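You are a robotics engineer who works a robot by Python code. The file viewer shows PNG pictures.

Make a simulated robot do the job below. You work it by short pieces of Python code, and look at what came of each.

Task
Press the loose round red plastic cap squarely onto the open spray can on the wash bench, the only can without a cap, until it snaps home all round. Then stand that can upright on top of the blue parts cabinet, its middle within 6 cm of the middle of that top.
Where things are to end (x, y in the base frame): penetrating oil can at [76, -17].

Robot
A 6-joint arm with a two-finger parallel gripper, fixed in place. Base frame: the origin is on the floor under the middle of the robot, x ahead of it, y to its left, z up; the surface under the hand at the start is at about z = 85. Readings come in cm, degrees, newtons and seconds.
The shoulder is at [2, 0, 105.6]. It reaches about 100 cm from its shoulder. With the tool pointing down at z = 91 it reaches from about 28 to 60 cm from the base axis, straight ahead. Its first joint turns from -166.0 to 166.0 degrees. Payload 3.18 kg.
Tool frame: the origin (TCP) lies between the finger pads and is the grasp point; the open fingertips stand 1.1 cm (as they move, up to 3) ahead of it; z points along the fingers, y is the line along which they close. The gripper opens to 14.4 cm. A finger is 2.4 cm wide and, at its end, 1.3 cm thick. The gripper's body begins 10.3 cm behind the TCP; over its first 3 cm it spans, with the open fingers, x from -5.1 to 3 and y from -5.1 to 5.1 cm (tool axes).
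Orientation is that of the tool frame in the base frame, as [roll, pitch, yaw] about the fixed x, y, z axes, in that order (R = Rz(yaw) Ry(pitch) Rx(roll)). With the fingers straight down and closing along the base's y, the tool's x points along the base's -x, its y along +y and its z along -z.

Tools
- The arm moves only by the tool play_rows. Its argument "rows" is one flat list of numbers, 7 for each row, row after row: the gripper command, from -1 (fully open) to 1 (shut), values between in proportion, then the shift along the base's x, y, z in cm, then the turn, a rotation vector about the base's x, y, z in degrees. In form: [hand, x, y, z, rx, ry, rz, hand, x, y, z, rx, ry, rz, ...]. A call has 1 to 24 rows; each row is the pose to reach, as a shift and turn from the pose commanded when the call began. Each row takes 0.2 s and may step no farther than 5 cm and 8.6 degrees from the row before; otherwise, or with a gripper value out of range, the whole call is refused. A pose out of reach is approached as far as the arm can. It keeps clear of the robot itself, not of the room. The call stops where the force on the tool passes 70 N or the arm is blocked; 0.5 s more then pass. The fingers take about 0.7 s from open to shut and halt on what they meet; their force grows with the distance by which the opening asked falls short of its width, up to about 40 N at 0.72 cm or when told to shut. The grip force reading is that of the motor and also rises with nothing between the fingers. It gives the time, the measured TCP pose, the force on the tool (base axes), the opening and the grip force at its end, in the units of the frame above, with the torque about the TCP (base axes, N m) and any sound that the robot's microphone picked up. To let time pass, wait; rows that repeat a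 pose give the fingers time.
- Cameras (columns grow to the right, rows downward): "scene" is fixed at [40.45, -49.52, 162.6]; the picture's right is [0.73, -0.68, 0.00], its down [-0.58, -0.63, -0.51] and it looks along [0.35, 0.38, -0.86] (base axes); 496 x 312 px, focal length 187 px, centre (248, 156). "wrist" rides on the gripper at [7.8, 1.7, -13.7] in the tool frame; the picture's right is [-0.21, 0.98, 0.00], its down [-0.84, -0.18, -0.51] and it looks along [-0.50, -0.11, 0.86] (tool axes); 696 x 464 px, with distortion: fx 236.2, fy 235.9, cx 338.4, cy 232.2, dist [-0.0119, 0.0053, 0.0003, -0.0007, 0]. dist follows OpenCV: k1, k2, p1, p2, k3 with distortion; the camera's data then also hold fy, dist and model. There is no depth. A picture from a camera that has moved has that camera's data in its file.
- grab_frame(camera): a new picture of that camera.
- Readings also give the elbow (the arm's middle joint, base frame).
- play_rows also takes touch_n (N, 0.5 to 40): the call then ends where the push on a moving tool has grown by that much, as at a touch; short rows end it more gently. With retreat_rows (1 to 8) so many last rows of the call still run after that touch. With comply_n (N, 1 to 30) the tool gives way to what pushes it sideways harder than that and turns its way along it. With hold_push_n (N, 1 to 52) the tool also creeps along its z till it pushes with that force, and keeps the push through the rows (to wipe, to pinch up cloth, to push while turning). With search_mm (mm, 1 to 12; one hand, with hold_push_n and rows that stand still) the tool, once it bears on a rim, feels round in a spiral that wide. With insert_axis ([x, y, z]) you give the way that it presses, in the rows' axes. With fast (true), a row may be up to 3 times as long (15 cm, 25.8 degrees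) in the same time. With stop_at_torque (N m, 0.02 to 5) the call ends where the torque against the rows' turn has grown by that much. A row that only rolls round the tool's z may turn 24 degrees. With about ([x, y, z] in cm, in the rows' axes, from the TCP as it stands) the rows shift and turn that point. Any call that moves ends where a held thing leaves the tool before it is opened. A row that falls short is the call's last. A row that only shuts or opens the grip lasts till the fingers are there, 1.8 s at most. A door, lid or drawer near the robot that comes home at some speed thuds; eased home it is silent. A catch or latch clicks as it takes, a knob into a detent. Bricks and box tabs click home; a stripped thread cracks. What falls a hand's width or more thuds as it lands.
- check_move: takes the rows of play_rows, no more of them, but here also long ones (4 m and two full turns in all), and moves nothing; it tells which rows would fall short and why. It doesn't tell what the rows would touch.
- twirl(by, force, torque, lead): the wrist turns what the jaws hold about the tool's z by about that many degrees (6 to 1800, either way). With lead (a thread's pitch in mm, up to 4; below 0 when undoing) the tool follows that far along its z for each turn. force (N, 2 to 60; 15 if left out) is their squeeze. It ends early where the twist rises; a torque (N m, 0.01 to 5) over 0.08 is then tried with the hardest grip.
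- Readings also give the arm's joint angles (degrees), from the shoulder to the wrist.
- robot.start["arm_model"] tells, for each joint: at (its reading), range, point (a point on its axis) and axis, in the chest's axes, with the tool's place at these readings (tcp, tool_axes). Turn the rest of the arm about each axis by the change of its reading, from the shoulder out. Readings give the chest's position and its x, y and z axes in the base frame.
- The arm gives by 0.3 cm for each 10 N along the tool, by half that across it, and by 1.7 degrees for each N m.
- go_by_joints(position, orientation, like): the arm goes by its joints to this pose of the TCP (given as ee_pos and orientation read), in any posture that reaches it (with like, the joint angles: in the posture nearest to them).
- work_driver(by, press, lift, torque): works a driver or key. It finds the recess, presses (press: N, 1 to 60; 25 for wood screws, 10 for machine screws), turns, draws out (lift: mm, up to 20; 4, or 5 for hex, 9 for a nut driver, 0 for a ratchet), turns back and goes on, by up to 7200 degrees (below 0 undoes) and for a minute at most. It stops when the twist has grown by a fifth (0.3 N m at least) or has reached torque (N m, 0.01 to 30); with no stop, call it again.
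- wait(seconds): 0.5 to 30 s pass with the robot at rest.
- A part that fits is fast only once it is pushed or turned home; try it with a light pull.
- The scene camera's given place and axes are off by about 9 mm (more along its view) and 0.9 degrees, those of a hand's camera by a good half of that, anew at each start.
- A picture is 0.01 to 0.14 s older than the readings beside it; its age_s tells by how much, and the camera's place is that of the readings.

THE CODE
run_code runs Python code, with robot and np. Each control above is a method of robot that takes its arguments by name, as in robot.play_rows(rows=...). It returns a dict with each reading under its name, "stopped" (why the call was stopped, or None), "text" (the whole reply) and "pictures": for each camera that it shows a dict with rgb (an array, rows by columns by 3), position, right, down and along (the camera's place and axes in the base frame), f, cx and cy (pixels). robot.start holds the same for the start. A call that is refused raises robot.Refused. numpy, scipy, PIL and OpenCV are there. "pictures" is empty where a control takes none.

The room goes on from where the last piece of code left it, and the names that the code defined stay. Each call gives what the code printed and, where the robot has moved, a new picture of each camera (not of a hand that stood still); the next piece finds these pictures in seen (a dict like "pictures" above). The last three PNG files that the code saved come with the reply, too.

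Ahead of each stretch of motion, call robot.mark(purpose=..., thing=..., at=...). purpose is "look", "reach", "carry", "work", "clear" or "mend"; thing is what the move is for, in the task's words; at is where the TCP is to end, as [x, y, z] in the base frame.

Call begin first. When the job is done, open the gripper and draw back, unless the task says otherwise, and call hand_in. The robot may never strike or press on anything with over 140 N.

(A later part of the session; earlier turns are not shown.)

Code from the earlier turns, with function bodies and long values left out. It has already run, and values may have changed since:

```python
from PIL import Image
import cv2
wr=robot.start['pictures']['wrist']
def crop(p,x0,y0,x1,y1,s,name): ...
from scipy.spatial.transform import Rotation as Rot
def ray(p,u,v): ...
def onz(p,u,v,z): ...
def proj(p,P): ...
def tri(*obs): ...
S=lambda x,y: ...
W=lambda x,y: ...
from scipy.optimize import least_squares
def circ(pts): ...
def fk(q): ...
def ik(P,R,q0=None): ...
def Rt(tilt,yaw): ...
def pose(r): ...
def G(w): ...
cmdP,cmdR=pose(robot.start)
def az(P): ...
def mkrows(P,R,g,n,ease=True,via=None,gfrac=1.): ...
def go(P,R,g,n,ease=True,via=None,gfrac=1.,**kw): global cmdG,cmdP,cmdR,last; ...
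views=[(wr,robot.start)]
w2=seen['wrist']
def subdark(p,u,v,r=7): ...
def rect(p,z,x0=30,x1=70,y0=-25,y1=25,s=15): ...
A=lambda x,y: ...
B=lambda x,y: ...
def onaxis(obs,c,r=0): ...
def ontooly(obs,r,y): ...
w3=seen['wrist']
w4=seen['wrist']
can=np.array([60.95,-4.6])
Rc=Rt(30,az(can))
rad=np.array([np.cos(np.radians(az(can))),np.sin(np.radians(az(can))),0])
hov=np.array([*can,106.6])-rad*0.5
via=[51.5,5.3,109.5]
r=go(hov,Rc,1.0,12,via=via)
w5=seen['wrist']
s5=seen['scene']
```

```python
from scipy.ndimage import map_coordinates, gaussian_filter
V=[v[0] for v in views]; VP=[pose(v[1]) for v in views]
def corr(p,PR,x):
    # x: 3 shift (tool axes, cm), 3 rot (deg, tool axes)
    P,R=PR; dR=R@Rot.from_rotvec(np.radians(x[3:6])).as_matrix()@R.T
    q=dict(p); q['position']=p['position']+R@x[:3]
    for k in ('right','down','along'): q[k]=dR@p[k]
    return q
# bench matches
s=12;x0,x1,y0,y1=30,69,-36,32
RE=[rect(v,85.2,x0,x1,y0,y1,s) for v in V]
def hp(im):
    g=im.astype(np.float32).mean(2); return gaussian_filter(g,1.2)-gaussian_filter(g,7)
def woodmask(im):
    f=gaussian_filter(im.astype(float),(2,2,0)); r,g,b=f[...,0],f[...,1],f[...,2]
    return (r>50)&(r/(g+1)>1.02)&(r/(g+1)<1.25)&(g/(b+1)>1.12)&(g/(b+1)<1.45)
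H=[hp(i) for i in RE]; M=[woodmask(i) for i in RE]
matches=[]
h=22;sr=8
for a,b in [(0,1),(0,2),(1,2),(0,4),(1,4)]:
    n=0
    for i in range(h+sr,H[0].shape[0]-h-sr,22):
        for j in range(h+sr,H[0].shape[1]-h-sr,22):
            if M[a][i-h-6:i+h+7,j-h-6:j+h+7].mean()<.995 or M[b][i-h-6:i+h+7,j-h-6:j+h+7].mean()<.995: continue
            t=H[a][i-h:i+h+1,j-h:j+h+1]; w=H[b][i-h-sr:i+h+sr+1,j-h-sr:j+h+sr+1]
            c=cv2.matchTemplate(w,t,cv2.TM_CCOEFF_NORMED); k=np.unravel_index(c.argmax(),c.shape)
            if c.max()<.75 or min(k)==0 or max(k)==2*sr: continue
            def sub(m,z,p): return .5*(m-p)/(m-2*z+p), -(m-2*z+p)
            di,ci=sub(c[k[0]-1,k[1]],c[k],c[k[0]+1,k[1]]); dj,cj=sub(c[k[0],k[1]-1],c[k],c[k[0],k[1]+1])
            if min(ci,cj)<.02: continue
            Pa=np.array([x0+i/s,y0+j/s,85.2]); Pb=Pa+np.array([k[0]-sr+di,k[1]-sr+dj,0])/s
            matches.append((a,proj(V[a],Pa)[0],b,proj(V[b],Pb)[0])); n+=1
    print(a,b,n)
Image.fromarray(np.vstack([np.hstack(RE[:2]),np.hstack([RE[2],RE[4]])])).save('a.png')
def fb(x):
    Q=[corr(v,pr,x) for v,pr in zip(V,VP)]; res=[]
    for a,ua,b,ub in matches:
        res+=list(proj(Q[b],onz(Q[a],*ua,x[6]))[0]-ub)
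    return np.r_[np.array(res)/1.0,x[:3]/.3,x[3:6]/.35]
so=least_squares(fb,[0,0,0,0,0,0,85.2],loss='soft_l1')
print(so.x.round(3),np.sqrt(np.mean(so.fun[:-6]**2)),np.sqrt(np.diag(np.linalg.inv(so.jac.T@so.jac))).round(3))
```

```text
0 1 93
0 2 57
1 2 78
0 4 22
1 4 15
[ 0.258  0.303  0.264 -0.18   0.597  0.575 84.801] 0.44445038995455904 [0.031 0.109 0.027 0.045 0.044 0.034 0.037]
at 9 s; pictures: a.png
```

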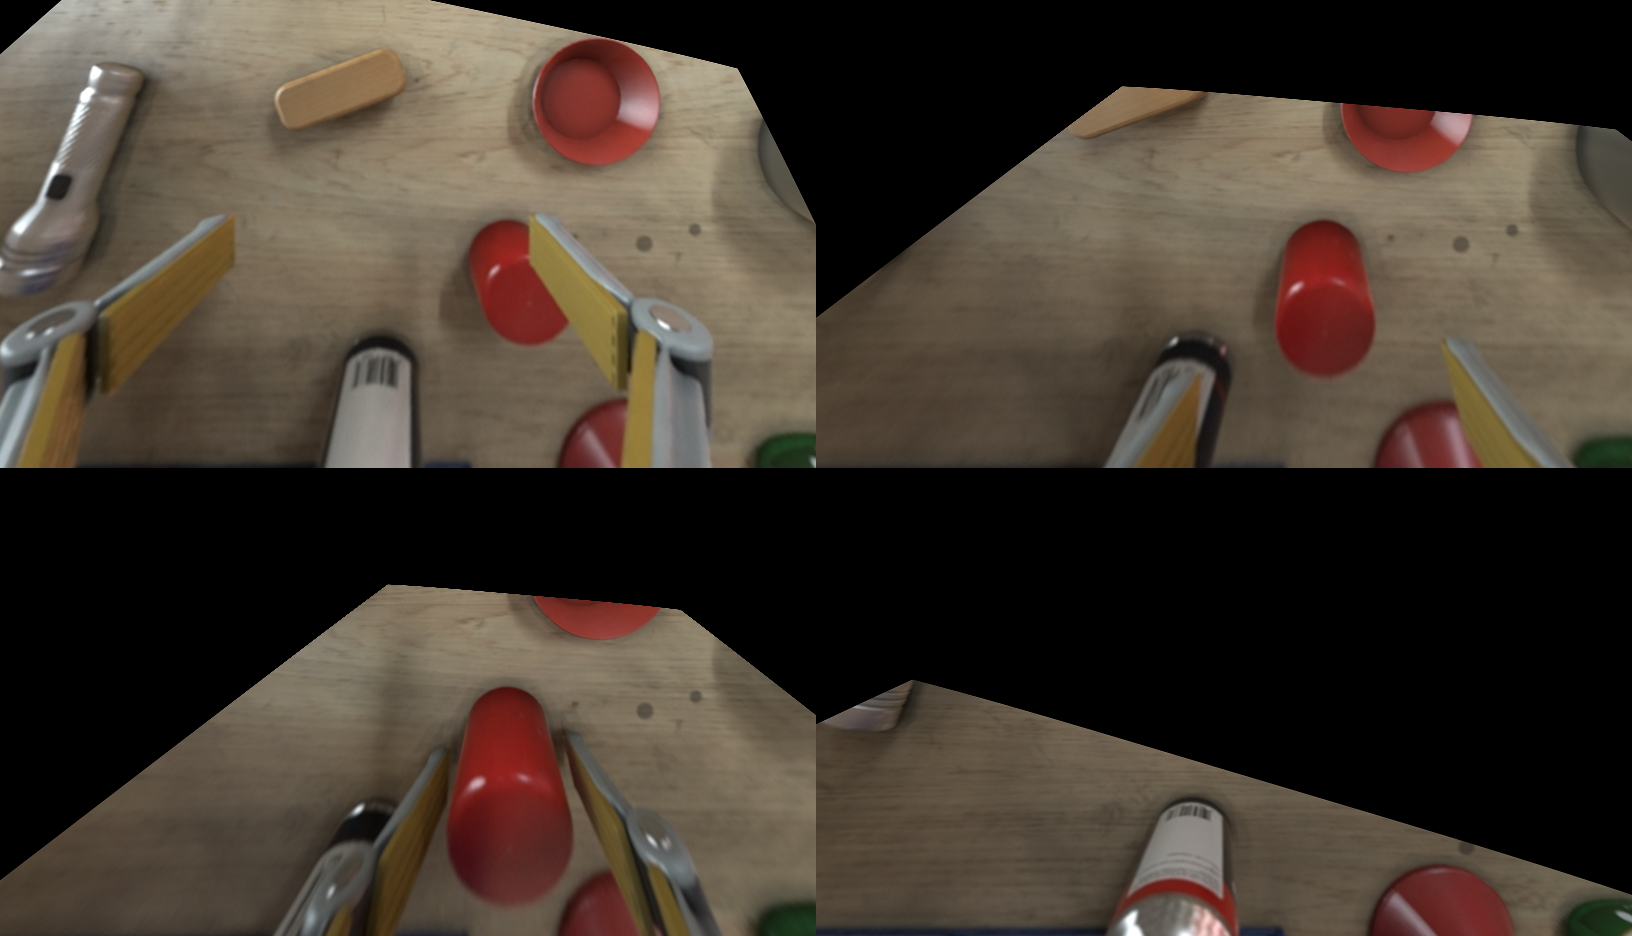

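```python
def refine(p,pts,chan,n=14,w=2.0):
    # pts: rough polyline in px; returns subpixel edge points along its normals
    from scipy.interpolate import splprep,splev
    pts=np.array(pts,float); tck,_=splprep(pts.T,s=0,k=min(3,len(pts)-1))
    u=np.linspace(0,1,n); c=np.array(splev(u,tck)).T; d=np.array(splev(u,tck,der=1)).T; d/=np.linalg.norm(d,axis=1)[:,None]
    f=p['rgb'].astype(float)
    g={'red':f[...,0]-f[...,1],'g':f[...,1],'lum':f.mean(2)}[chan]
    out=[];ts=np.arange(-w,w+.01,.1)
    for ci,di in zip(c,d):
        nn=np.array([-di[1],di[0]])
        pr=np.mean([map_coordinates(g,[ci[1]+ts*nn[1]+k*di[1],ci[0]+ts*nn[0]+k*di[0]],order=3) for k in (-1,0,1)],0)
        gr=np.gradient(pr); gr=gr*np.sign(pr[-1]-pr[0]); ww=np.clip(gr-.5*gr.max(),0,None)
        out.append(ci+nn*(ww@ts)/ww.sum())
    return np.array(out)
C5=lambda x,y:(275+x/7-.5,30+y/7-.5)
D5=lambda x,y:(280+x/8-.5,155+y/8-.5)
Wp=lambda x,y:W(x,y)[1:]; Ap=lambda x,y:A(x,y)[1:]; Bp=lambda x,y:B(x,y)[1:]
E=[] # (view, name, pts)
E.append((4,'sh',refine(w5,[C5(*q) for q in [(150,735),(210,645),(300,590),(400,573),(500,585),(590,635),(635,695)]],'red')))
E.append((4,'lt',refine(w5,[C5(*q) for q in [(155,650),(220,575),(310,527),(400,512),(470,520),(525,538)]],'g')))
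E.append((4,'lb',refine(w5,[C5(*q) for q in [(140,210),(190,140),(260,98),(330,87),(390,100),(435,122)]],'g')))
E.append((0,'sh',refine(wr,[Wp(*q) for q in [(160,866),(205,843),(260,831),(320,834),(365,846)]],'red')))
E.append((0,'lt',refine(wr,[Wp(*q) for q in [(165,810),(205,795),(260,787),(310,789),(342,794)]],'g')))
E.append((0,'lb',refine(wr,[Wp(*q) for q in [(158,502),(190,482),(230,473),(265,475),(292,484)]],'g')))
E.append((1,'sh',refine(w2,[Bp(*q) for q in [(250,708),(300,707),(350,706),(430,710),(460,715)]],'red',n=8)))
E.append((1,'lt',refine(w2,[Bp(*q) for q in [(310,643),(350,644),(392,645)]],'g',n=5)))
E.append((1,'lb',refine(w2,[Bp(*q) for q in [(195,183),(240,163),(300,155),(360,158),(400,168)]],'g',n=8)))
E.append((0,'cap',refine(wr,[Wp(*q) for q in [(425,235),(440,195),(480,155),(540,133),(585,137)]],'red')))
E.append((1,'cap',refine(w2,[Ap(*q) for q in [(175,335),(230,255),(350,178),(490,150),(620,178),(720,240),(755,295)]],'red')))
E.append((4,'held',refine(w5,[D5(*q) for q in [(120,300),(170,220),(260,155),(380,110),(510,95),(640,108),(730,145),(785,195)]],'red',n=24)))
crop(w3,280,155,405,280,8,'b.png'); crop(w3,180,240,290,430,5,'c.png')
E.append((2,'cap',refine(w3,[D5(*q) for q in [(140,295),(190,215),(280,150),(400,108),(530,93),(660,108),(750,145),(803,195)]],'red',n=24)))
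# side outlines
SL=[(4,'can',refine(w5,[C5(*q) for q in [(127,260),(130,400),(133,560)]],'lum',n=6)),
    (4,'can',refine(w5,[C5(*q) for q in [(596,520),(620,590),(641,660)]],'red',n=4)),
    (0,'can',refine(wr,[Wp(*q) for q in [(138,780),(137,820),(136,865)]],'red',n=4)),
    (0,'can',refine(wr,[Wp(*q) for q in [(376,760),(386,800),(396,845)]],'red',n=4)),
    (1,'can',refine(w2,[Bp(*q) for q in [(474,350),(474,450),(475,540)]],'lum',n=4)),
    (4,'held',refine(w5,[D5(*q) for q in [(105,380),(106,430),(107,480)]],'red',n=4)),
    (4,'held',refine(w5,[D5(*q) for q in [(810,240),(825,290),(837,330)]],'red',n=4))]
PT=[[(0,Wp(593,325)),(1,Ap(513,762))],
    [(0,Wp(352,797)),(1,Bp(403,645)),(4,C5(542,541))],
    [(0,Wp(455,626)),(1,Bp(690,291)),(4,C5(817,574))]]
def unpack(x):
    Q=[]
    for i,(v,pr) in enumerate(zip(V,VP)):
        e=x[20+6*i:26+6*i] if i!=3 else x[32:38]
        Q.append(corr(v,pr,x[:6]+e))
    return Q
def ringres(q,pts,c,z,r):
    out=[]
    th=np.linspace(0,2*np.pi,721); uv=proj(q,np.c_[c[0]+r*np.cos(th),c[1]+r*np.sin(th),np.full(721,z)])
    near=(np.c_[np.cos(th),np.sin(th)]@(q['position'][:2]-c[:2]))>0
    idx=np.where(near[:-1])[0]
    for p_ in pts:
        k=idx[np.argmin(((uv[idx]-p_)**2).sum(1))]; d=uv[k+1]-uv[k]; d/=np.linalg.norm(d)
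        out.append(d[0]*(p_-uv[k])[1]-d[1]*(p_-uv[k])[0])
    return out
def rays(q,uv):
    K=np.array([[q['f'],0,q['cx']],[0,q['fy'],q['cy']],[0,0,1]])
    n=cv2.undistortPoints(np.array(uv,float).reshape(-1,1,2),K,np.array(q['dist']))[:,0]
    return n[:,:1]*q['right']+n[:,1:]*q['down']+q['along']
MG={}
for a,ua,b,ub in matches: MG.setdefault((a,b),[]).append(np.r_[ua,ub])
MG={k:np.array(v) for k,v in MG.items()}
# x: 0-5 mount,6 bench,7-8 can xy,9 can r,10 sh,11 lt,12 lb,13-14 cap xy,15 cap r,16-18 held xyz,19 unused, 20.. per-view
def F(x,parts=False):
    Q=unpack(x); R_={}
    r=[]
    for (a,b),m in MG.items():
        d=rays(Q[a],m[:,:2]); P=Q[a]['position']+d*((x[6]-Q[a]['position'][2])/d[:,2])[:,None]
        r+=list((proj(Q[b],P)-m[:,2:]).ravel())
    R_['bench']=np.array(r)/.6
    for v,nm,pts in E:
        c,z,rr={'sh':(x[7:9],x[10],x[9]),'lt':(x[7:9],x[11],x[9]),'lb':(x[7:9],x[12],x[9]),'cap':(x[13:15],x[6],x[15]),'held':(x[16:18],x[18],x[15])}[nm]
        R_[f'{v}{nm}']=np.array(ringres(Q[v],pts,c,z,rr))/.35
    for k,(v,nm,pts) in enumerate(SL):
        c,rr=(x[7:9],x[9]) if nm=='can' else (x[16:18],x[15])
        d=rays(Q[v],pts); oc=c-Q[v]['position'][:2]; h=d[:,:2]/np.linalg.norm(d[:,:2],axis=1)[:,None]
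        R_[f's{k}']=(np.abs(h[:,0]*oc[1]-h[:,1]*oc[0])-rr)/.06
    r=[]
    for obs in PT:
        Am=np.zeros((3,3));b=np.zeros(3)
        for v,uv in obs:
            o,d=ray(Q[v],*uv);Mx=np.eye(3)-np.outer(d,d);Am+=Mx;b+=Mx@o
        X=np.linalg.solve(Am,b)
        for v,uv in obs: r+=list(proj(Q[v],X)[0]-uv)
    R_['pts']=np.array(r)/.4
    # held cap: same place in the tool as when it stood, but centred between the pads
    t3=VP[2][1].T@(np.array([*x[13:15],x[6]])-VP[2][0]); t5=VP[4][1].T@(x[16:19]-VP[4][0])
    R_['grip']=np.array([(t3[0]-t5[0])/.05,(t3[2]-t5[2])/.05,t5[1]/.05])
    R_['prior']=np.r_[x[:3]/.3,x[3:6]/.35,x[19],(x[20:].reshape(-1,6)/[.03,.03,.03,.07,.07,.07]).ravel()]
    if parts: return R_
    return np.concatenate(list(R_.values()))
xi=np.r_[np.zeros(6),85.1,60.95,-4.5,3.25,98,97,86.3,51.5,6.1,3.27,60.75,-4.5,103.3,0,np.zeros(30)]
so=least_squares(F,xi,loss='soft_l1',x_scale=.1,diff_step=None)
x=so.x; cov=np.linalg.inv(so.jac.T@so.jac)
print(x[:19].round(2)); print(np.sqrt(np.diag(cov))[:19].round(2)); print(x[20:].reshape(-1,6).round(2))
print({k:round(float(np.sqrt(np.mean(v**2))),2) for k,v in F(x,True).items()})
print('can-held',(x[7:9]-x[16:18]).round(2),'gap',x[18]-x[10])
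```

```text
[ 2.2000e-01 -1.7000e-01  2.7000e-01 -2.7000e-01 -6.0000e-02  2.3000e-01
  8.4990e+01  6.0330e+01 -4.5000e+00  3.1400e+00  9.7680e+01  9.6650e+01
  8.6570e+01  5.1380e+01  6.0800e+00  3.2500e+00  6.0590e+01 -4.6200e+00
  1.0316e+02]
[0.08 0.09 0.11 0.08 0.07 0.13 0.14 0.1  0.05 0.02 0.12 0.12 0.14 0.09
 0.07 0.02 0.12 0.05 0.13]
[[ 0.01 -0.01  0.01  0.    0.03  0.06]
 [ 0.06 -0.01  0.    0.03  0.02 -0.  ]
 [-0.04 -0.02  0.01 -0.05 -0.01 -0.  ]
 [-0.   -0.   -0.   -0.    0.   -0.  ]
 [-0.01  0.13 -0.03 -0.   -0.04 -0.04]]
{'bench': 0.49, '4sh': 0.85, '4lt': 0.32, '4lb': 0.51, '0sh': 0.43, '0lt': 0.22, '0lb': 0.3, '1sh': 0.29, '1lt': 0.42, '1lb': 0.6, '0cap': 0.72, '1cap': 0.51, '4held': 0.6, '2cap': 0.34, 's0': 1.94, 's1': 1.24, 's2': 0.41, 's3': 0.65, 's4': 0.35, 's5': 0.29, 's6': 0.24, 'pts': 0.81, 'grip': 0.8, 'prior': 0.92}
can-held [-0.26  0.13] gap 5.478406615604882
at 9 s; pictures: b.png, c.png
```

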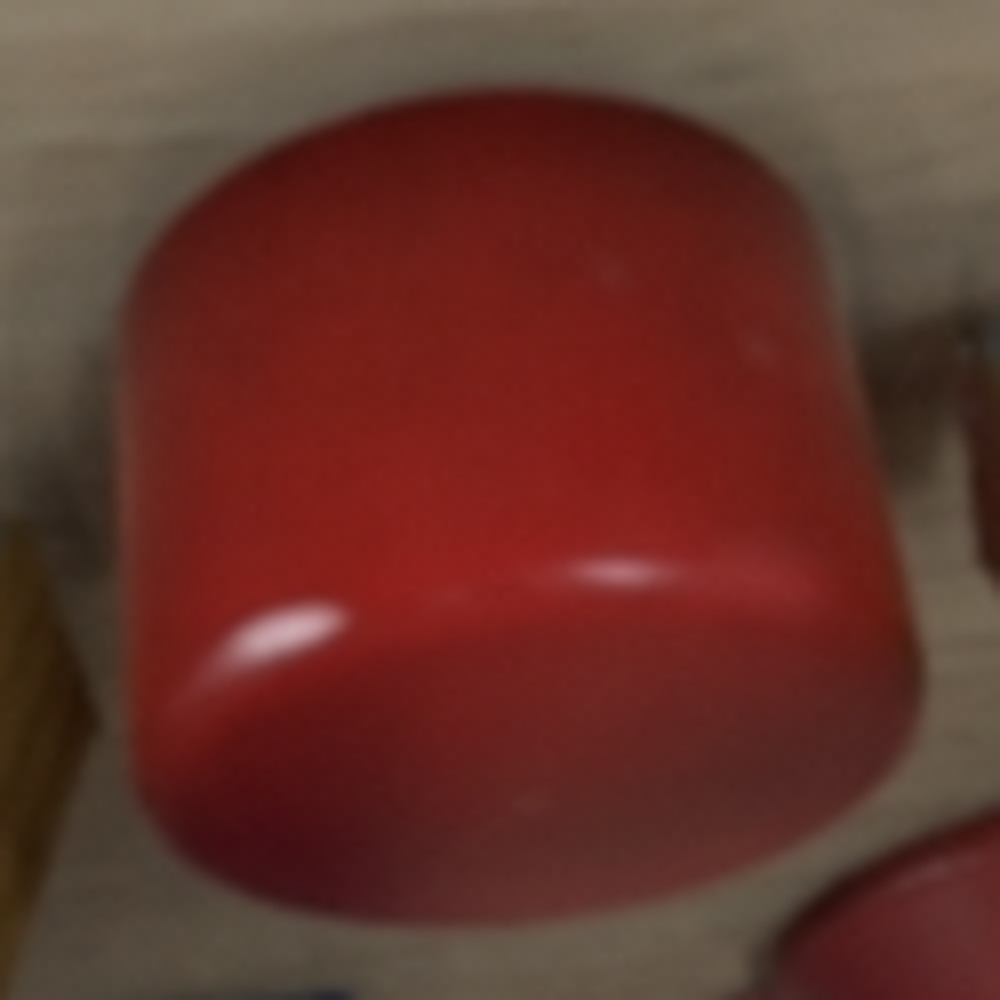

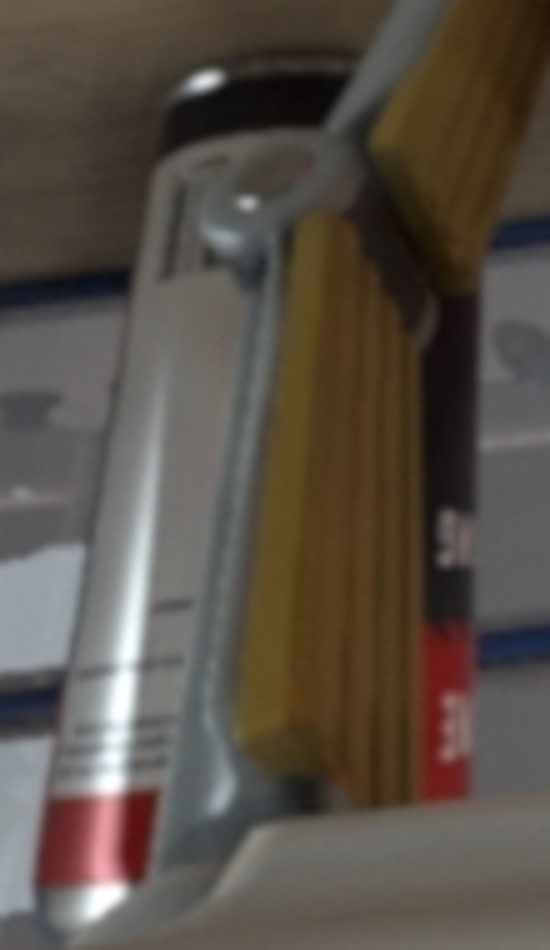

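```python
tgt=cmdP+np.array([-.2,.1,-4.0])
robot.mark(purpose='carry',thing='red plastic cap',at=[60.0,-4.5,101.0])
r=go(tgt,cmdR,1.0,5,touch_n=5)
w6=robot.grab_frame(camera='wrist')['pictures']['wrist']
crop(w6,275,50,405,200,7,'a.png')
```

```text
t: 10.8
ee_pos: [60.13, -4.56, 102.67]
orientation: [-179.8, 30.0, 175.4]
ft_force: [-0.1, 0.7, -1.0]
ft_torque: [-0.01, 0.01, -0.04]
grip_width: 6.46
grasp_force: 39.4
joint angles: [4.3, 17.2, 0.0, 108.2, -0.4, 24.5, 0.5]
elbow: [17.3, -0.85, 142.35]
joints allow a turn about the tool's z of: [170.0, -170.0]
chest position: [-0.02, 0.06, 105.64]
chest axes: [[1.0, 0.0, 0.0], [0.0, 1.0, 0.0], [0.0, 0.0, 1.0]]
at 11 s; pictures: scene, wrist, a.png
```

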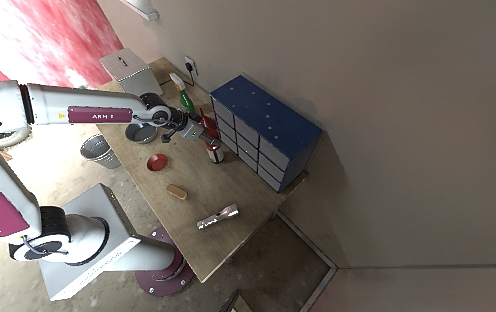

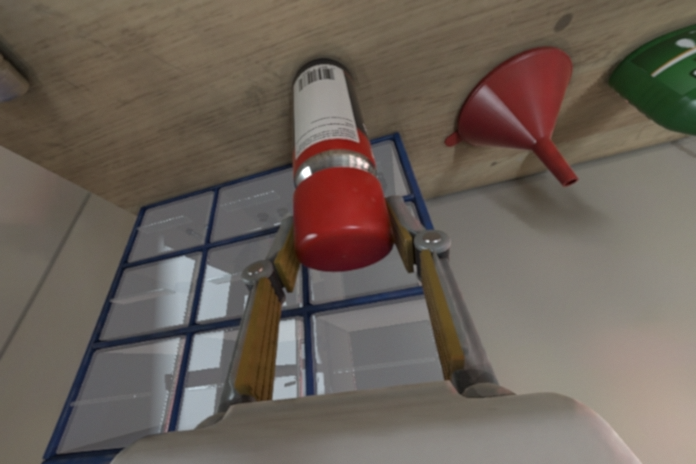

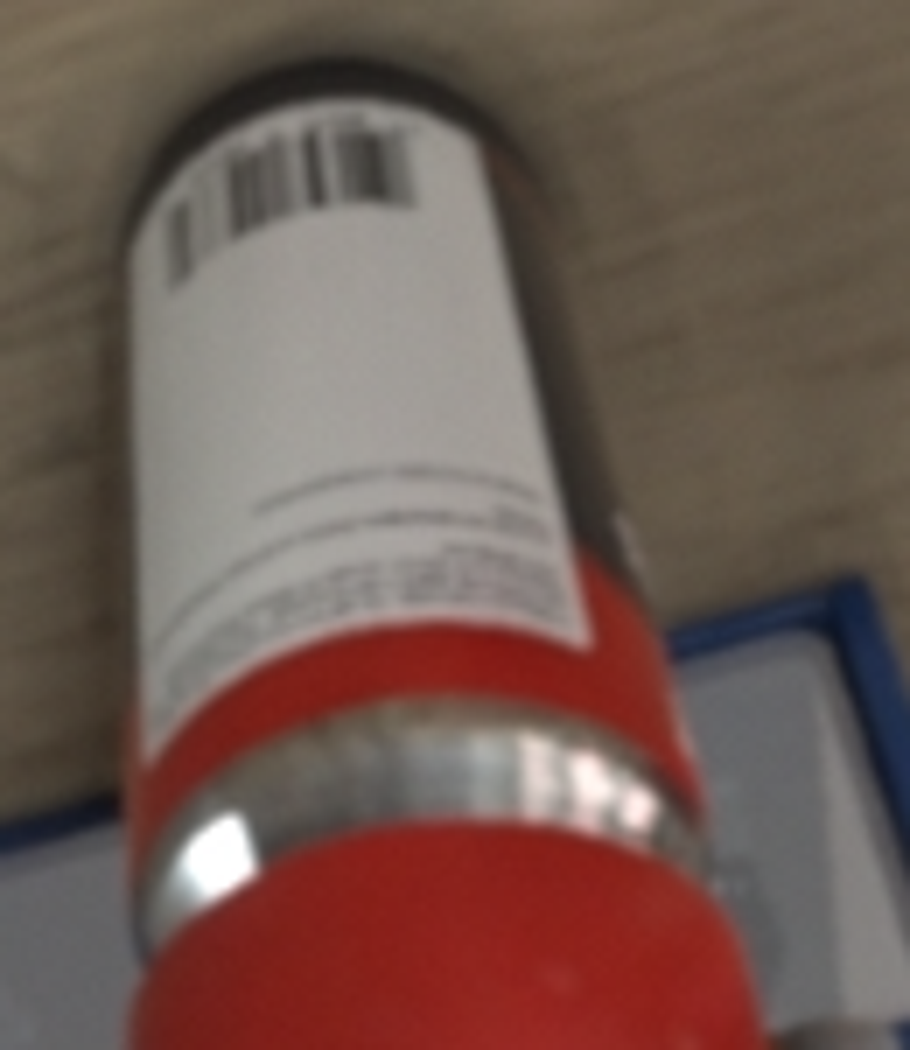

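```python
XC=x.copy()
PR6=pose(last); q6=corr(w6,PR6,XC[:6])
C6=lambda x,y:(275+x/7-.5,50+y/7-.5)
e_sh=refine(w6,[C6(*q) for q in [(150,880),(215,785),(310,725),(440,695),(560,712),(640,760),(695,820)]],'red',n=20)
e_lt=refine(w6,[C6(*q) for q in [(160,755),(230,680),(330,635),(440,620),(510,628),(570,643)]],'g')
e_lb=refine(w6,[C6(*q) for q in [(145,230),(195,160),(270,110),(350,97),(410,108),(460,132)]],'g')
e_h=refine(w6,[C6(*q) for q in [(145,990),(200,920),(300,852),(440,820),(560,830),(660,865),(715,910)]],'red',n=20)
s_can=np.vstack([refine(w6,[C6(*q) for q in [(128,730),(128,780),(129,840)]],'red',n=5),refine(w6,[C6(*q) for q in [(648,610),(672,690),(705,800)]],'red',n=5)])
def sil(q,pts,c,rr):
    d=rays(q,pts); oc=c-q['position'][:2]; h=d[:,:2]/np.linalg.norm(d[:,:2],axis=1)[:,None]
    return np.abs(h[:,0]*oc[1]-h[:,1]*oc[0])-rr
def f(y):
    return np.r_[ringres(q6,e_sh,y[:2],y[3],y[2]),ringres(q6,e_lt,y[:2],y[4],y[2]),ringres(q6,e_lb,y[:2],y[5],y[2]),sil(q6,s_can,y[:2],y[2])*8,(y[3:6]-XC[10:13])*10]
s1=least_squares(f,XC[7:13]); print('can',s1.x.round(2),s1.fun.round(1)[-13:])
t5=VP[4][1].T@(XC[16:19]-VP[4][0]); held=PR6[0]+PR6[1]@t5; print('t5',t5,'held pred',held.round(2))
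s2=least_squares(lambda y:np.r_[ringres(q6,e_h,y[:2],y[2],y[3]),(y[2]-held[2])*10],[*held,3.25]); print('held',s2.x.round(2))
def overlay(p,q,rings,box,sc_,name):
    im=np.array(Image.fromarray(p['rgb']).crop(box).resize(((box[2]-box[0])*sc_,(box[3]-box[1])*sc_),Image.BICUBIC))
    th=np.linspace(0,2*np.pi,120)
    for c,r_,col in rings:
        uv=(proj(q,np.c_[c[0]+r_*np.cos(th),c[1]+r_*np.sin(th),np.full(120,c[2])])+.5-box[:2])*sc_
        for u in uv: cv2.circle(im,(int(u[0]),int(u[1])),1,col,-1)
    Image.fromarray(im).save(name)
overlay(w6,q6,[([*s1.x[:2],s1.x[3]],s1.x[2],(0,255,0)),(held,3.25,(0,255,255)),([*held[:2],s1.x[3]],3.25,(255,255,0))],(280,120,400,220),9,'a.png')
```

```text
can [60.23 -4.51  3.15 97.73 96.66 86.53] [ 0.7  0.7  0.4  0.5  0.4 -0.5  0.6  0.3  0.4  1.   0.5  0.1 -0.3]
t5 [ 1.41697054 -0.00788266  3.21707014] held pred [60.51 -4.61 99.18]
held [60.5  -4.55 99.18  3.28]
at 11 s; pictures: a.png
```

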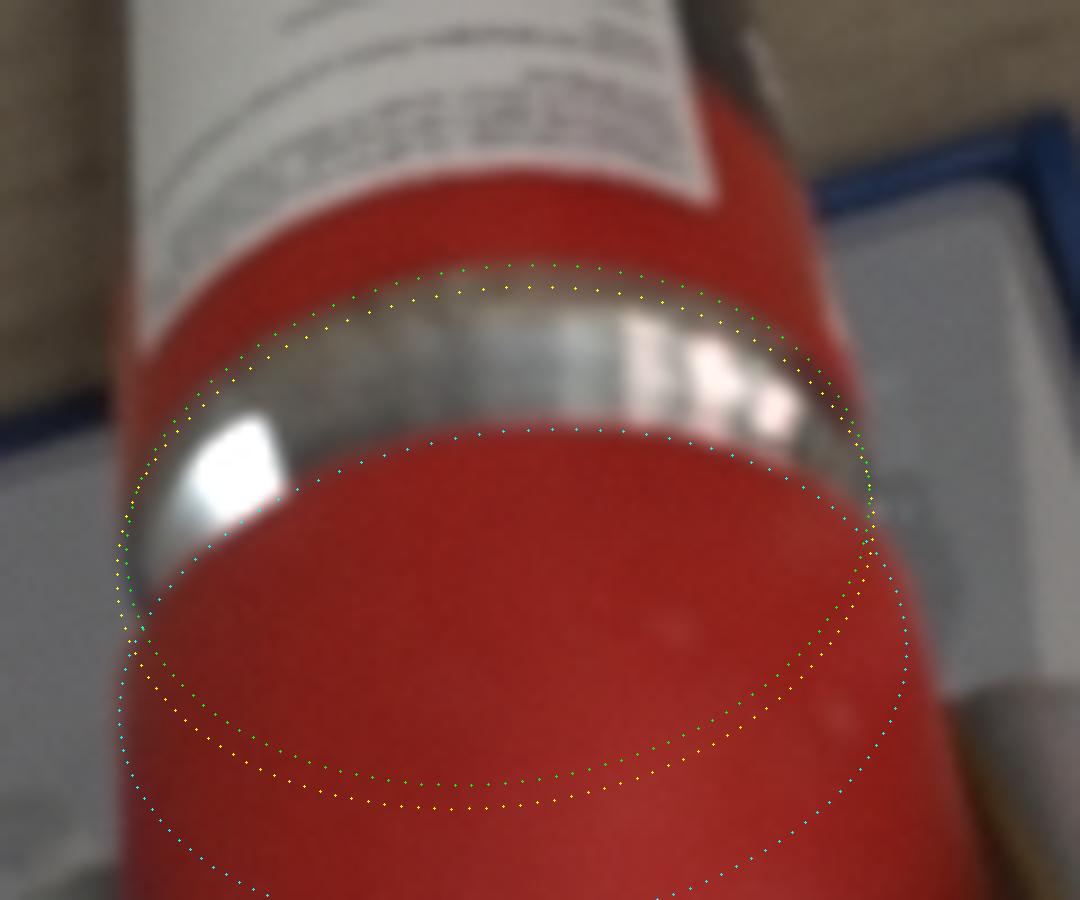

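```python
robot.mark(purpose='work',thing='red plastic cap onto the spray can',at=[59.95,-4.5,101.0])
d=np.array([-.2,.05,0])
rows=[]
for k,dz in enumerate([-.4,-.7,-1.0,-1.25,-1.5,-1.75,-2.0,-2.25]):
    rows+=[1.0,float(d[0]),float(d[1]),dz,0,0,0]
last=robot.play_rows(rows=rows,touch_n=6); print(last['text'])
w7=robot.grab_frame(camera='wrist')['pictures']['wrist']
crop(w7,275,60,405,210,7,'a.png')
```

```text
t: 12.7
ee_pos: [59.96, -4.47, 101.64]
orientation: [-179.8, 30.0, 175.4]
ft_force: [0.7, -0.4, 1.4]
ft_torque: [0.01, 0.02, 0.03]
grip_width: 6.46
grasp_force: 39.5
joint angles: [4.3, 17.9, 0.0, 109.4, -0.4, 22.7, 0.6]
elbow: [17.57, -1.29, 142.13]
joints allow a turn about the tool's z of: [170.0, -170.0]
chest position: [-0.02, 0.06, 105.64]
chest axes: [[1.0, 0.0, 0.0], [0.0, 1.0, 0.0], [0.0, 0.0, 1.0]]
stopped in row 7: the force on the tool changed by as much as was asked; the commanded pose now lies on the row's line, as far along as the tool got
at 13 s; pictures: scene, wrist, a.png
```

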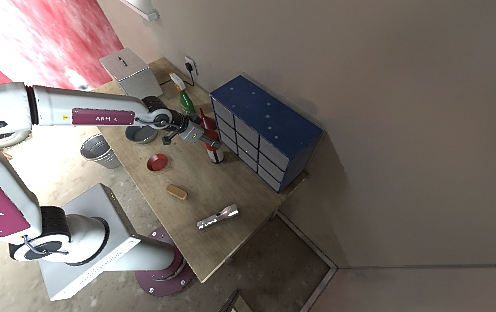

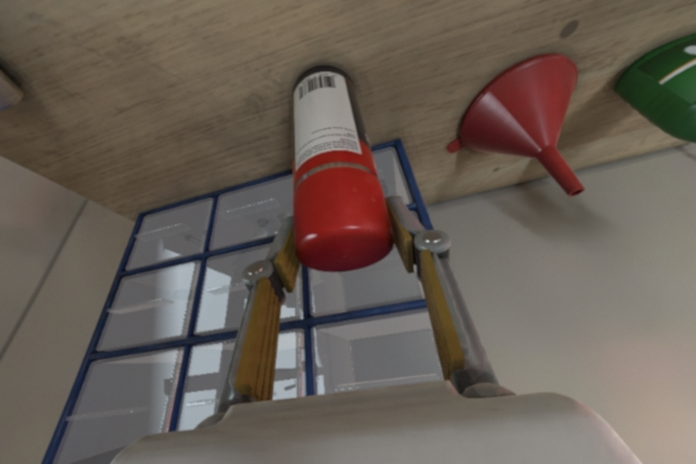

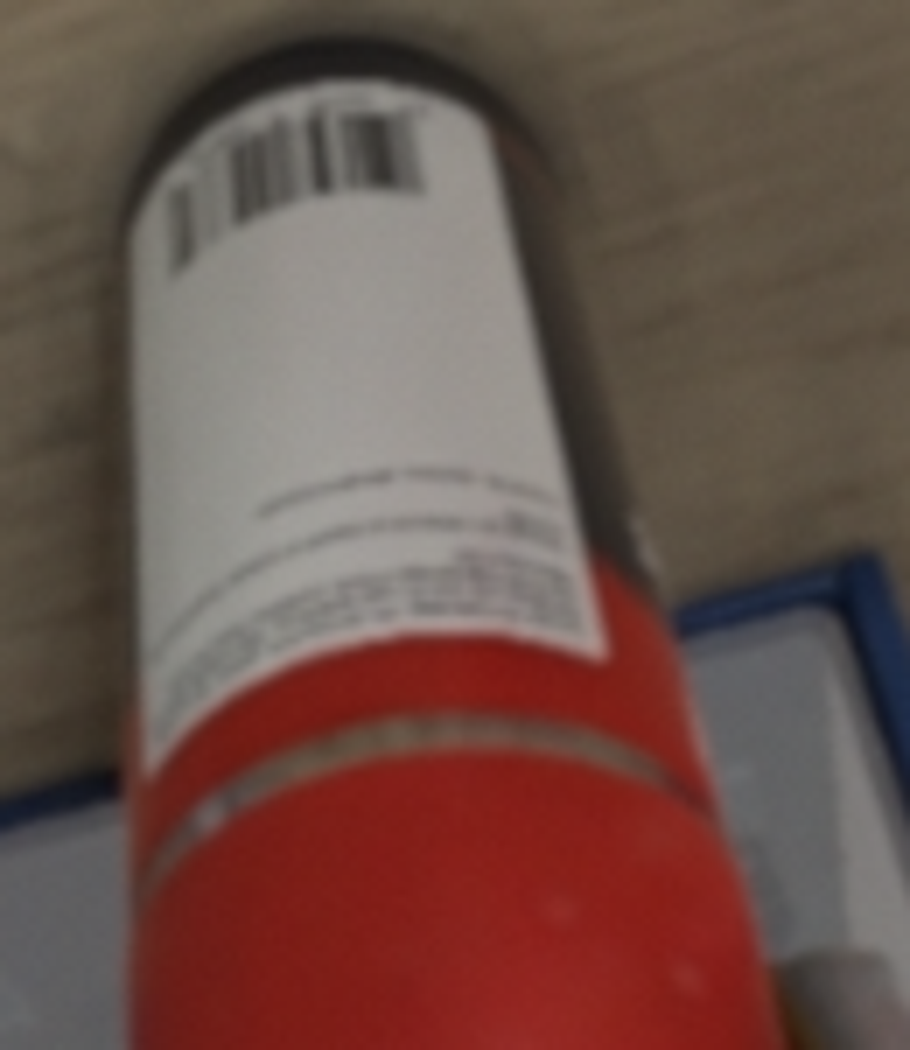

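```python
robot.mark(purpose='work',thing='red plastic cap onto the spray can',at=[59.96,-4.47,101.2])
rows=[]
for s_ in [.2,.4,.6,.8,1,1,1]:
    rows+=[1.0,float(.22*s_*rad[0]),float(.22*s_*rad[1]),-1.15*s_,0,0,0]
last=robot.play_rows(rows=rows); print(last['text'])
w8=robot.grab_frame(camera='wrist')['pictures']['wrist']
crop(w8,275,60,405,210,7,'a.png')
```

```text
t: 14.1
ee_pos: [60.11, -4.58, 101.56]
orientation: [-179.8, 30.0, 175.4]
ft_force: [-5.5, -1.2, 21.3]
mean force: [-5.81, -0.48, 21.16]
ft_torque: [0.09, 0.28, 0.02]
grip_width: 6.46
grasp_force: 39.7
joint angles: [4.3, 18.2, 0.0, 109.2, -0.4, 22.6, 0.5]
elbow: [17.97, -1.07, 142.16]
joints allow a turn about the tool's z of: [170.0, -170.0]
chest position: [-0.06, 0.06, 105.64]
chest axes: [[1.0, 0.0, 0.0005], [0.0, 1.0, 0.0], [-0.0005, 0.0, 1.0]]
heard: snap
at 14 s; pictures: scene, wrist, a.png
```

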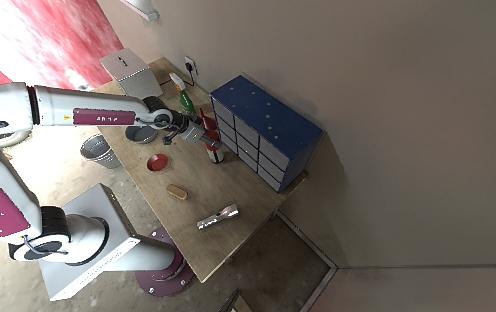

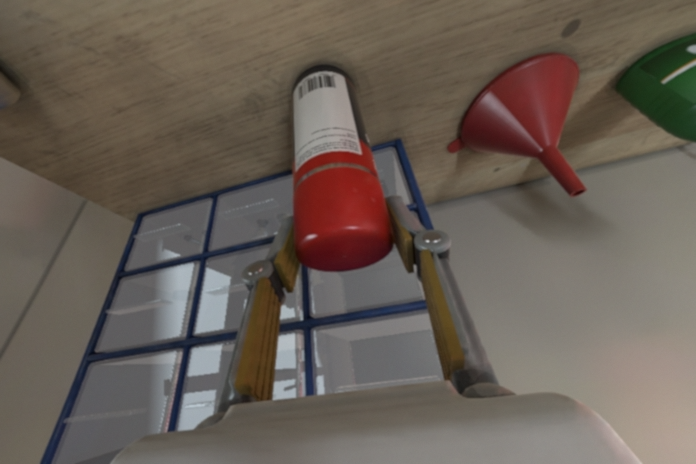

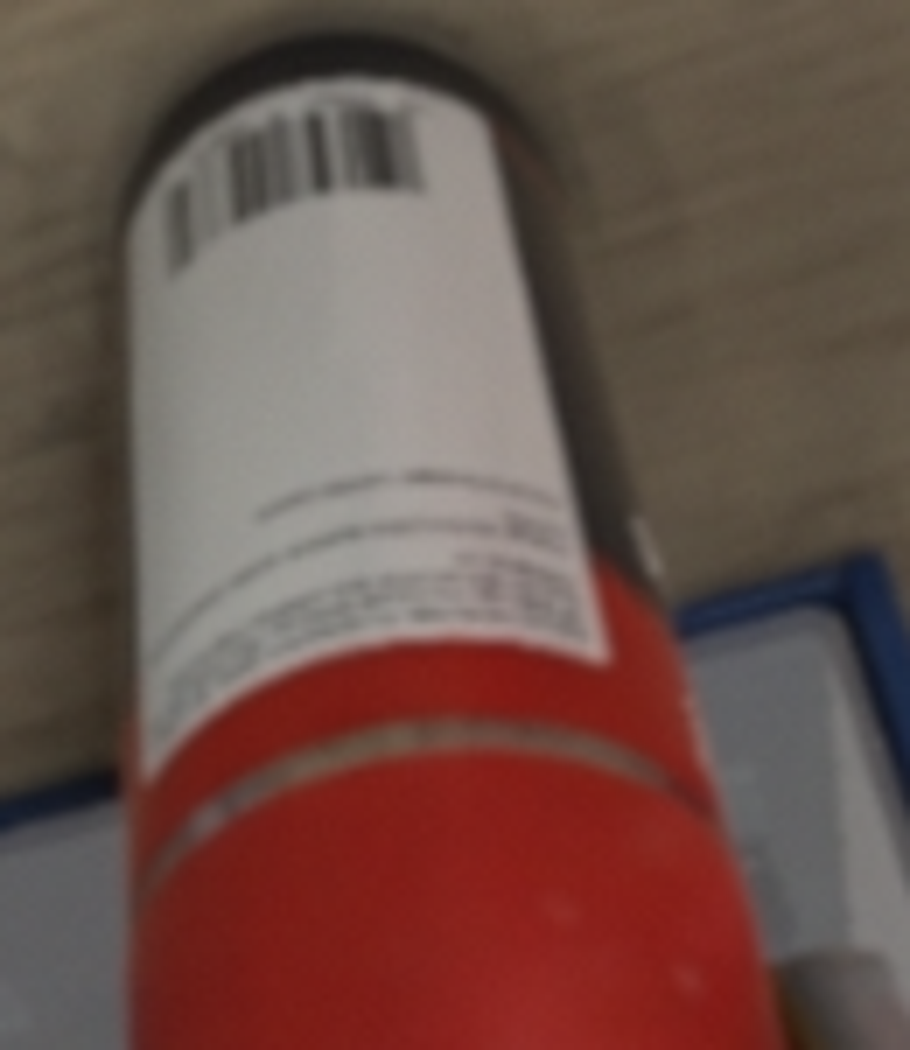

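```python
rows=[]
for a_,s_ in [(.6,.1),(1,.3),(1,.55),(1,.8),(1,1),(1,1),(1,1)]:
    rows+=[1.0,float(-.22*a_*rad[0]),float(-.22*a_*rad[1]),-.75*s_,0,0,0]
last=robot.play_rows(rows=rows); print(last['text'])
w9=robot.grab_frame(camera='wrist')['pictures']['wrist']
crop(w9,275,60,405,210,7,'a.png')
```

```text
t: 15.6
ee_pos: [60.1, -4.58, 101.52]
orientation: [-179.8, 31.0, 175.6]
ft_force: [-6.9, 1.0, 34.5]
mean force: [-6.75, 0.48, 35.04]
ft_torque: [0.06, 0.12, 0.05]
grip_width: 6.46
grasp_force: 39.6
joint angles: [4.3, 18.0, 0.0, 110.0, -0.3, 21.0, 0.3]
elbow: [17.84, -1.27, 141.92]
joints allow a turn about the tool's z of: [170.0, -170.0]
chest position: [-0.05, -0.18, 105.67]
chest axes: [[1.0, 0.0, 0.0007], [0.0, 1.0, 0.0], [-0.0007, 0.0, 1.0]]
at 16 s; pictures: scene, wrist, a.png
```

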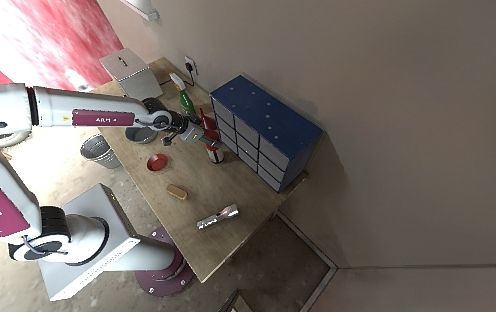

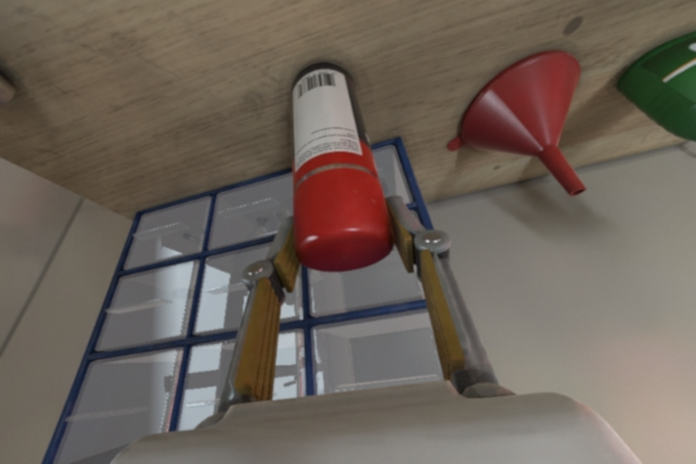

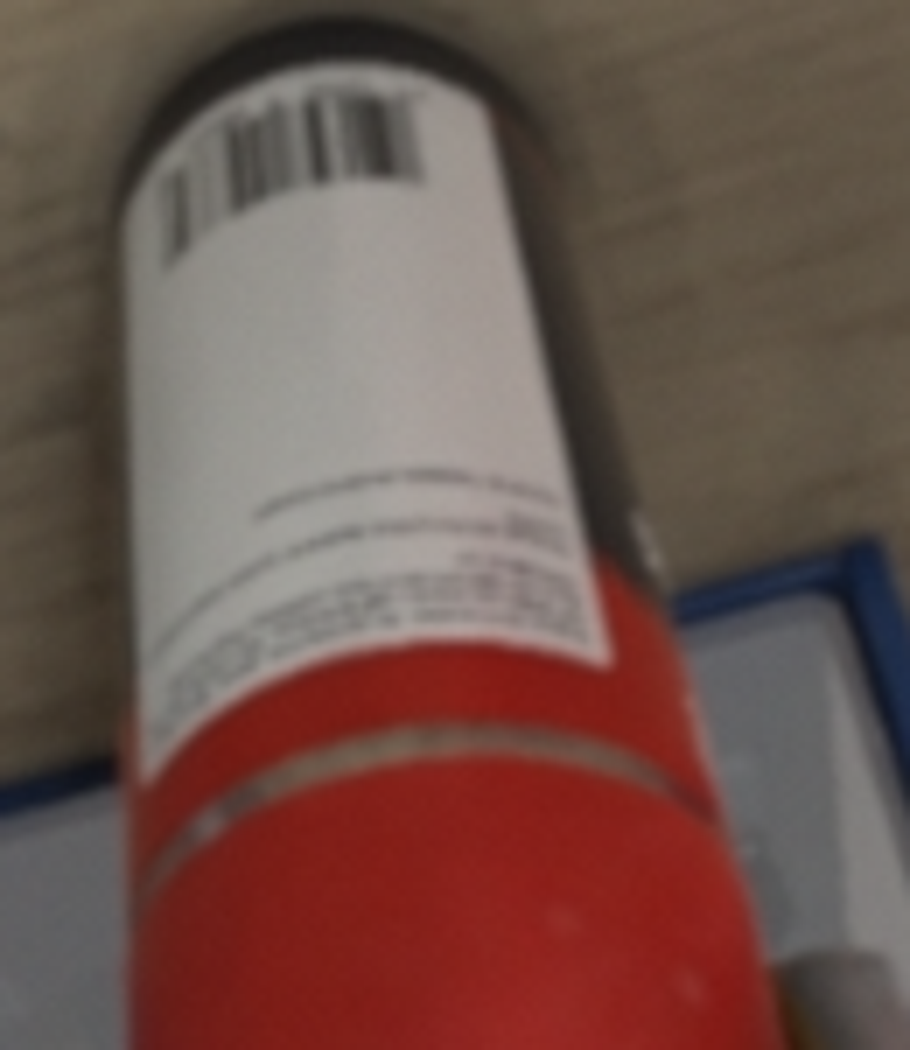

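```python
PR9=pose(last)
def avg(n=6,cam='wrist'):
    ps=[robot.grab_frame(camera=cam)['pictures'][cam] for _ in range(n)]
    p=dict(ps[0]); p['rgb']=np.mean([a['rgb'] for a in ps],0).round().astype(np.uint8); return p
w9=avg(); s9=avg(cam='scene')
def unwrap(p,q,c,r_,z0,z1,th0=95,th1=260):
    th=np.radians(np.arange(th1,th0,-.17)); zs=np.arange(z1,z0,-.01)
    T,Z=np.meshgrid(th,zs)
    uv=proj(q,np.c_[c[0]+r_*np.cos(T.ravel()),c[1]+r_*np.sin(T.ravel()),Z.ravel()]).reshape(*T.shape,2).astype(np.float32)
    return cv2.remap(p['rgb'],uv[...,0],uv[...,1],cv2.INTER_CUBIC)
ims=[]
for p,pr in ((w7,(np.array([59.96,-4.47,101.64]),Rot.from_euler('xyz',[-179.8,30,175.4],degrees=True).as_matrix())),(w8,(np.array([60.11,-4.58,101.56]),Rot.from_euler('xyz',[-179.8,30,175.4],degrees=True).as_matrix())),(w9,PR9)):
    ims.append(unwrap(p,corr(p,pr,XC[:6]),[60.3,-4.5],3.2,96.2,99))
Image.fromarray(np.vstack(ims)).save('a.png')
crop(s9,195,120,235,170,18,'b.png')
crop(w9,280,140,405,280,8,'c.png')
```

```text
at 16 s; pictures: a.png, b.png, c.png
```

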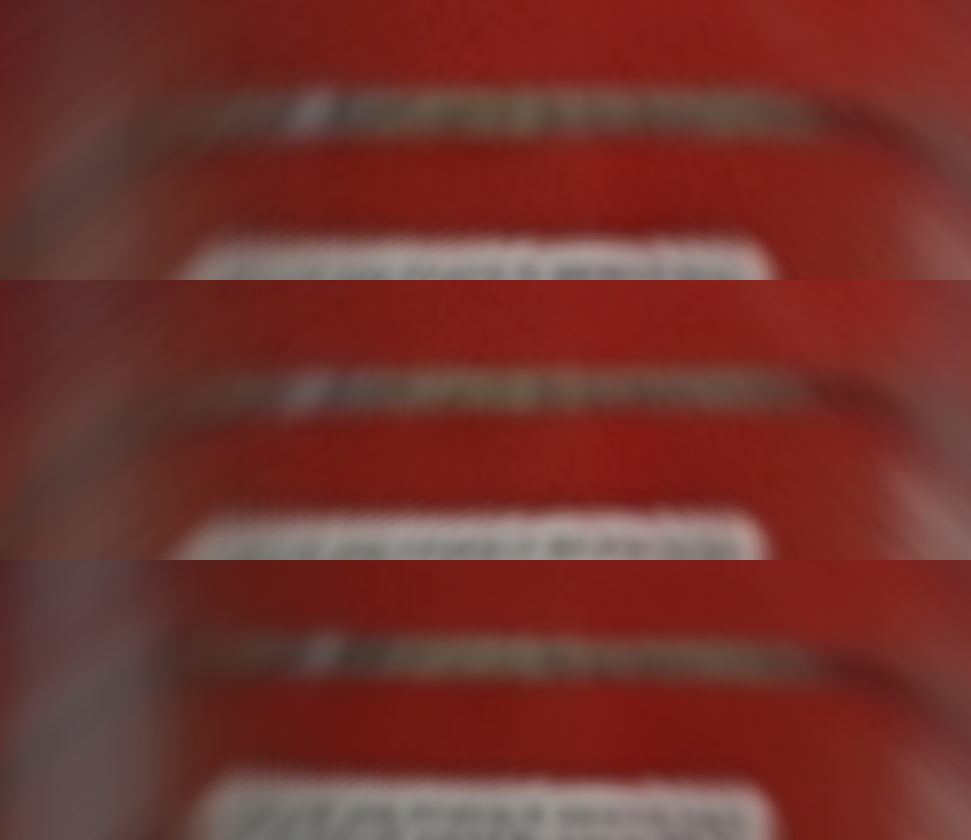

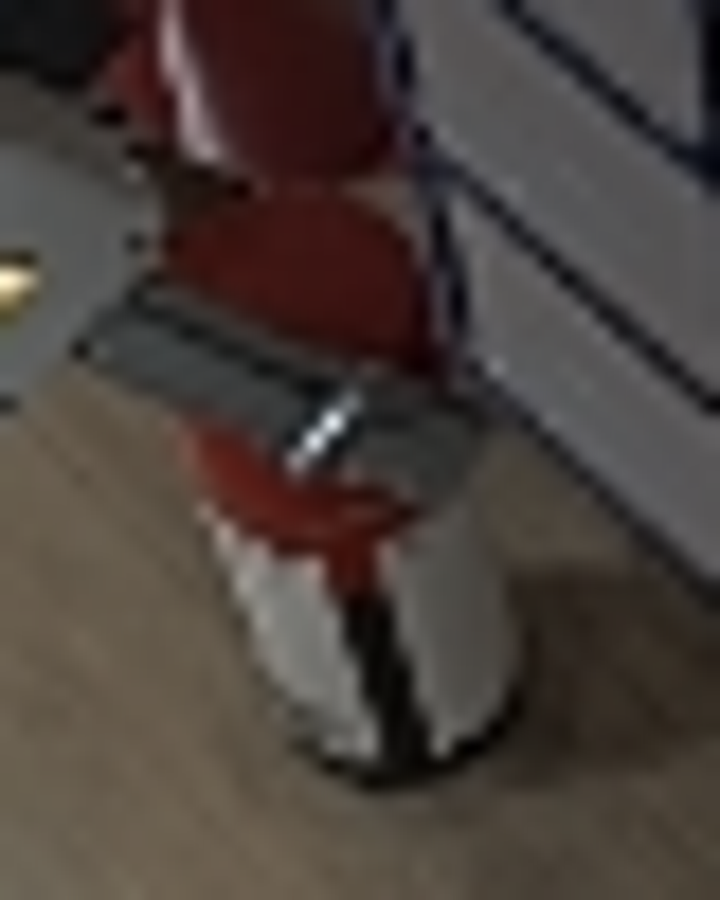

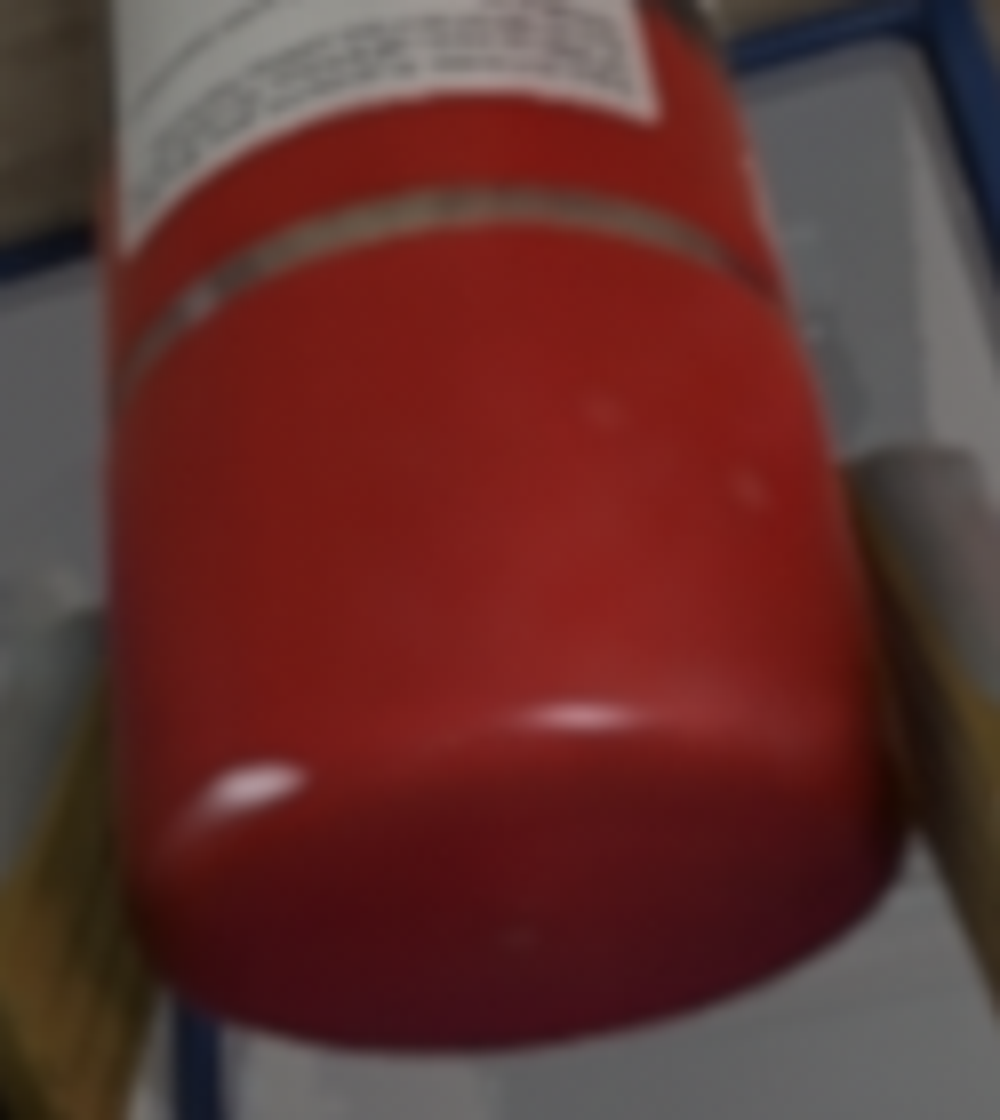

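```python
rows=[]
for a_,s_ in [(.4,.15),(.7,.4),(.9,.7),(1,1),(1,1),(1,1)]:
    rows+=[1.0,float(-.55*a_*rad[0]),float(-.55*a_*rad[1]),-.8*s_,0,0,0]
last=robot.play_rows(rows=rows); print(last['text'])
PR10=pose(last); w10=avg()
ims=[ims[0],ims[2],unwrap(w10,corr(w10,PR10,XC[:6]),[60.3,-4.5],3.2,96.2,99)]
Image.fromarray(np.vstack(ims)).save('a.png')
crop(w10,280,140,405,280,8,'c.png')
```

```text
t: 16.9
ee_pos: [59.91, -4.4, 100.96]
orientation: [180.0, 32.1, 175.8]
ft_force: [3.8, -0.2, 36.1]
mean force: [4.27, -0.03, 37.13]
ft_torque: [0.11, -0.31, 0.13]
grip_width: 6.46
grasp_force: 39.8
joint angles: [4.5, 17.8, 0.0, 111.9, 0.3, 18.2, -0.4]
elbow: [17.33, -1.05, 141.73]
joints allow a turn about the tool's z of: [170.0, -170.0]
chest position: [-0.02, -0.18, 105.67]
chest axes: [[1.0, 0.0, 0.0005], [0.0, 1.0, 0.0], [-0.0005, 0.0, 1.0]]
at 17 s; pictures: scene, wrist, a.png, c.png
```

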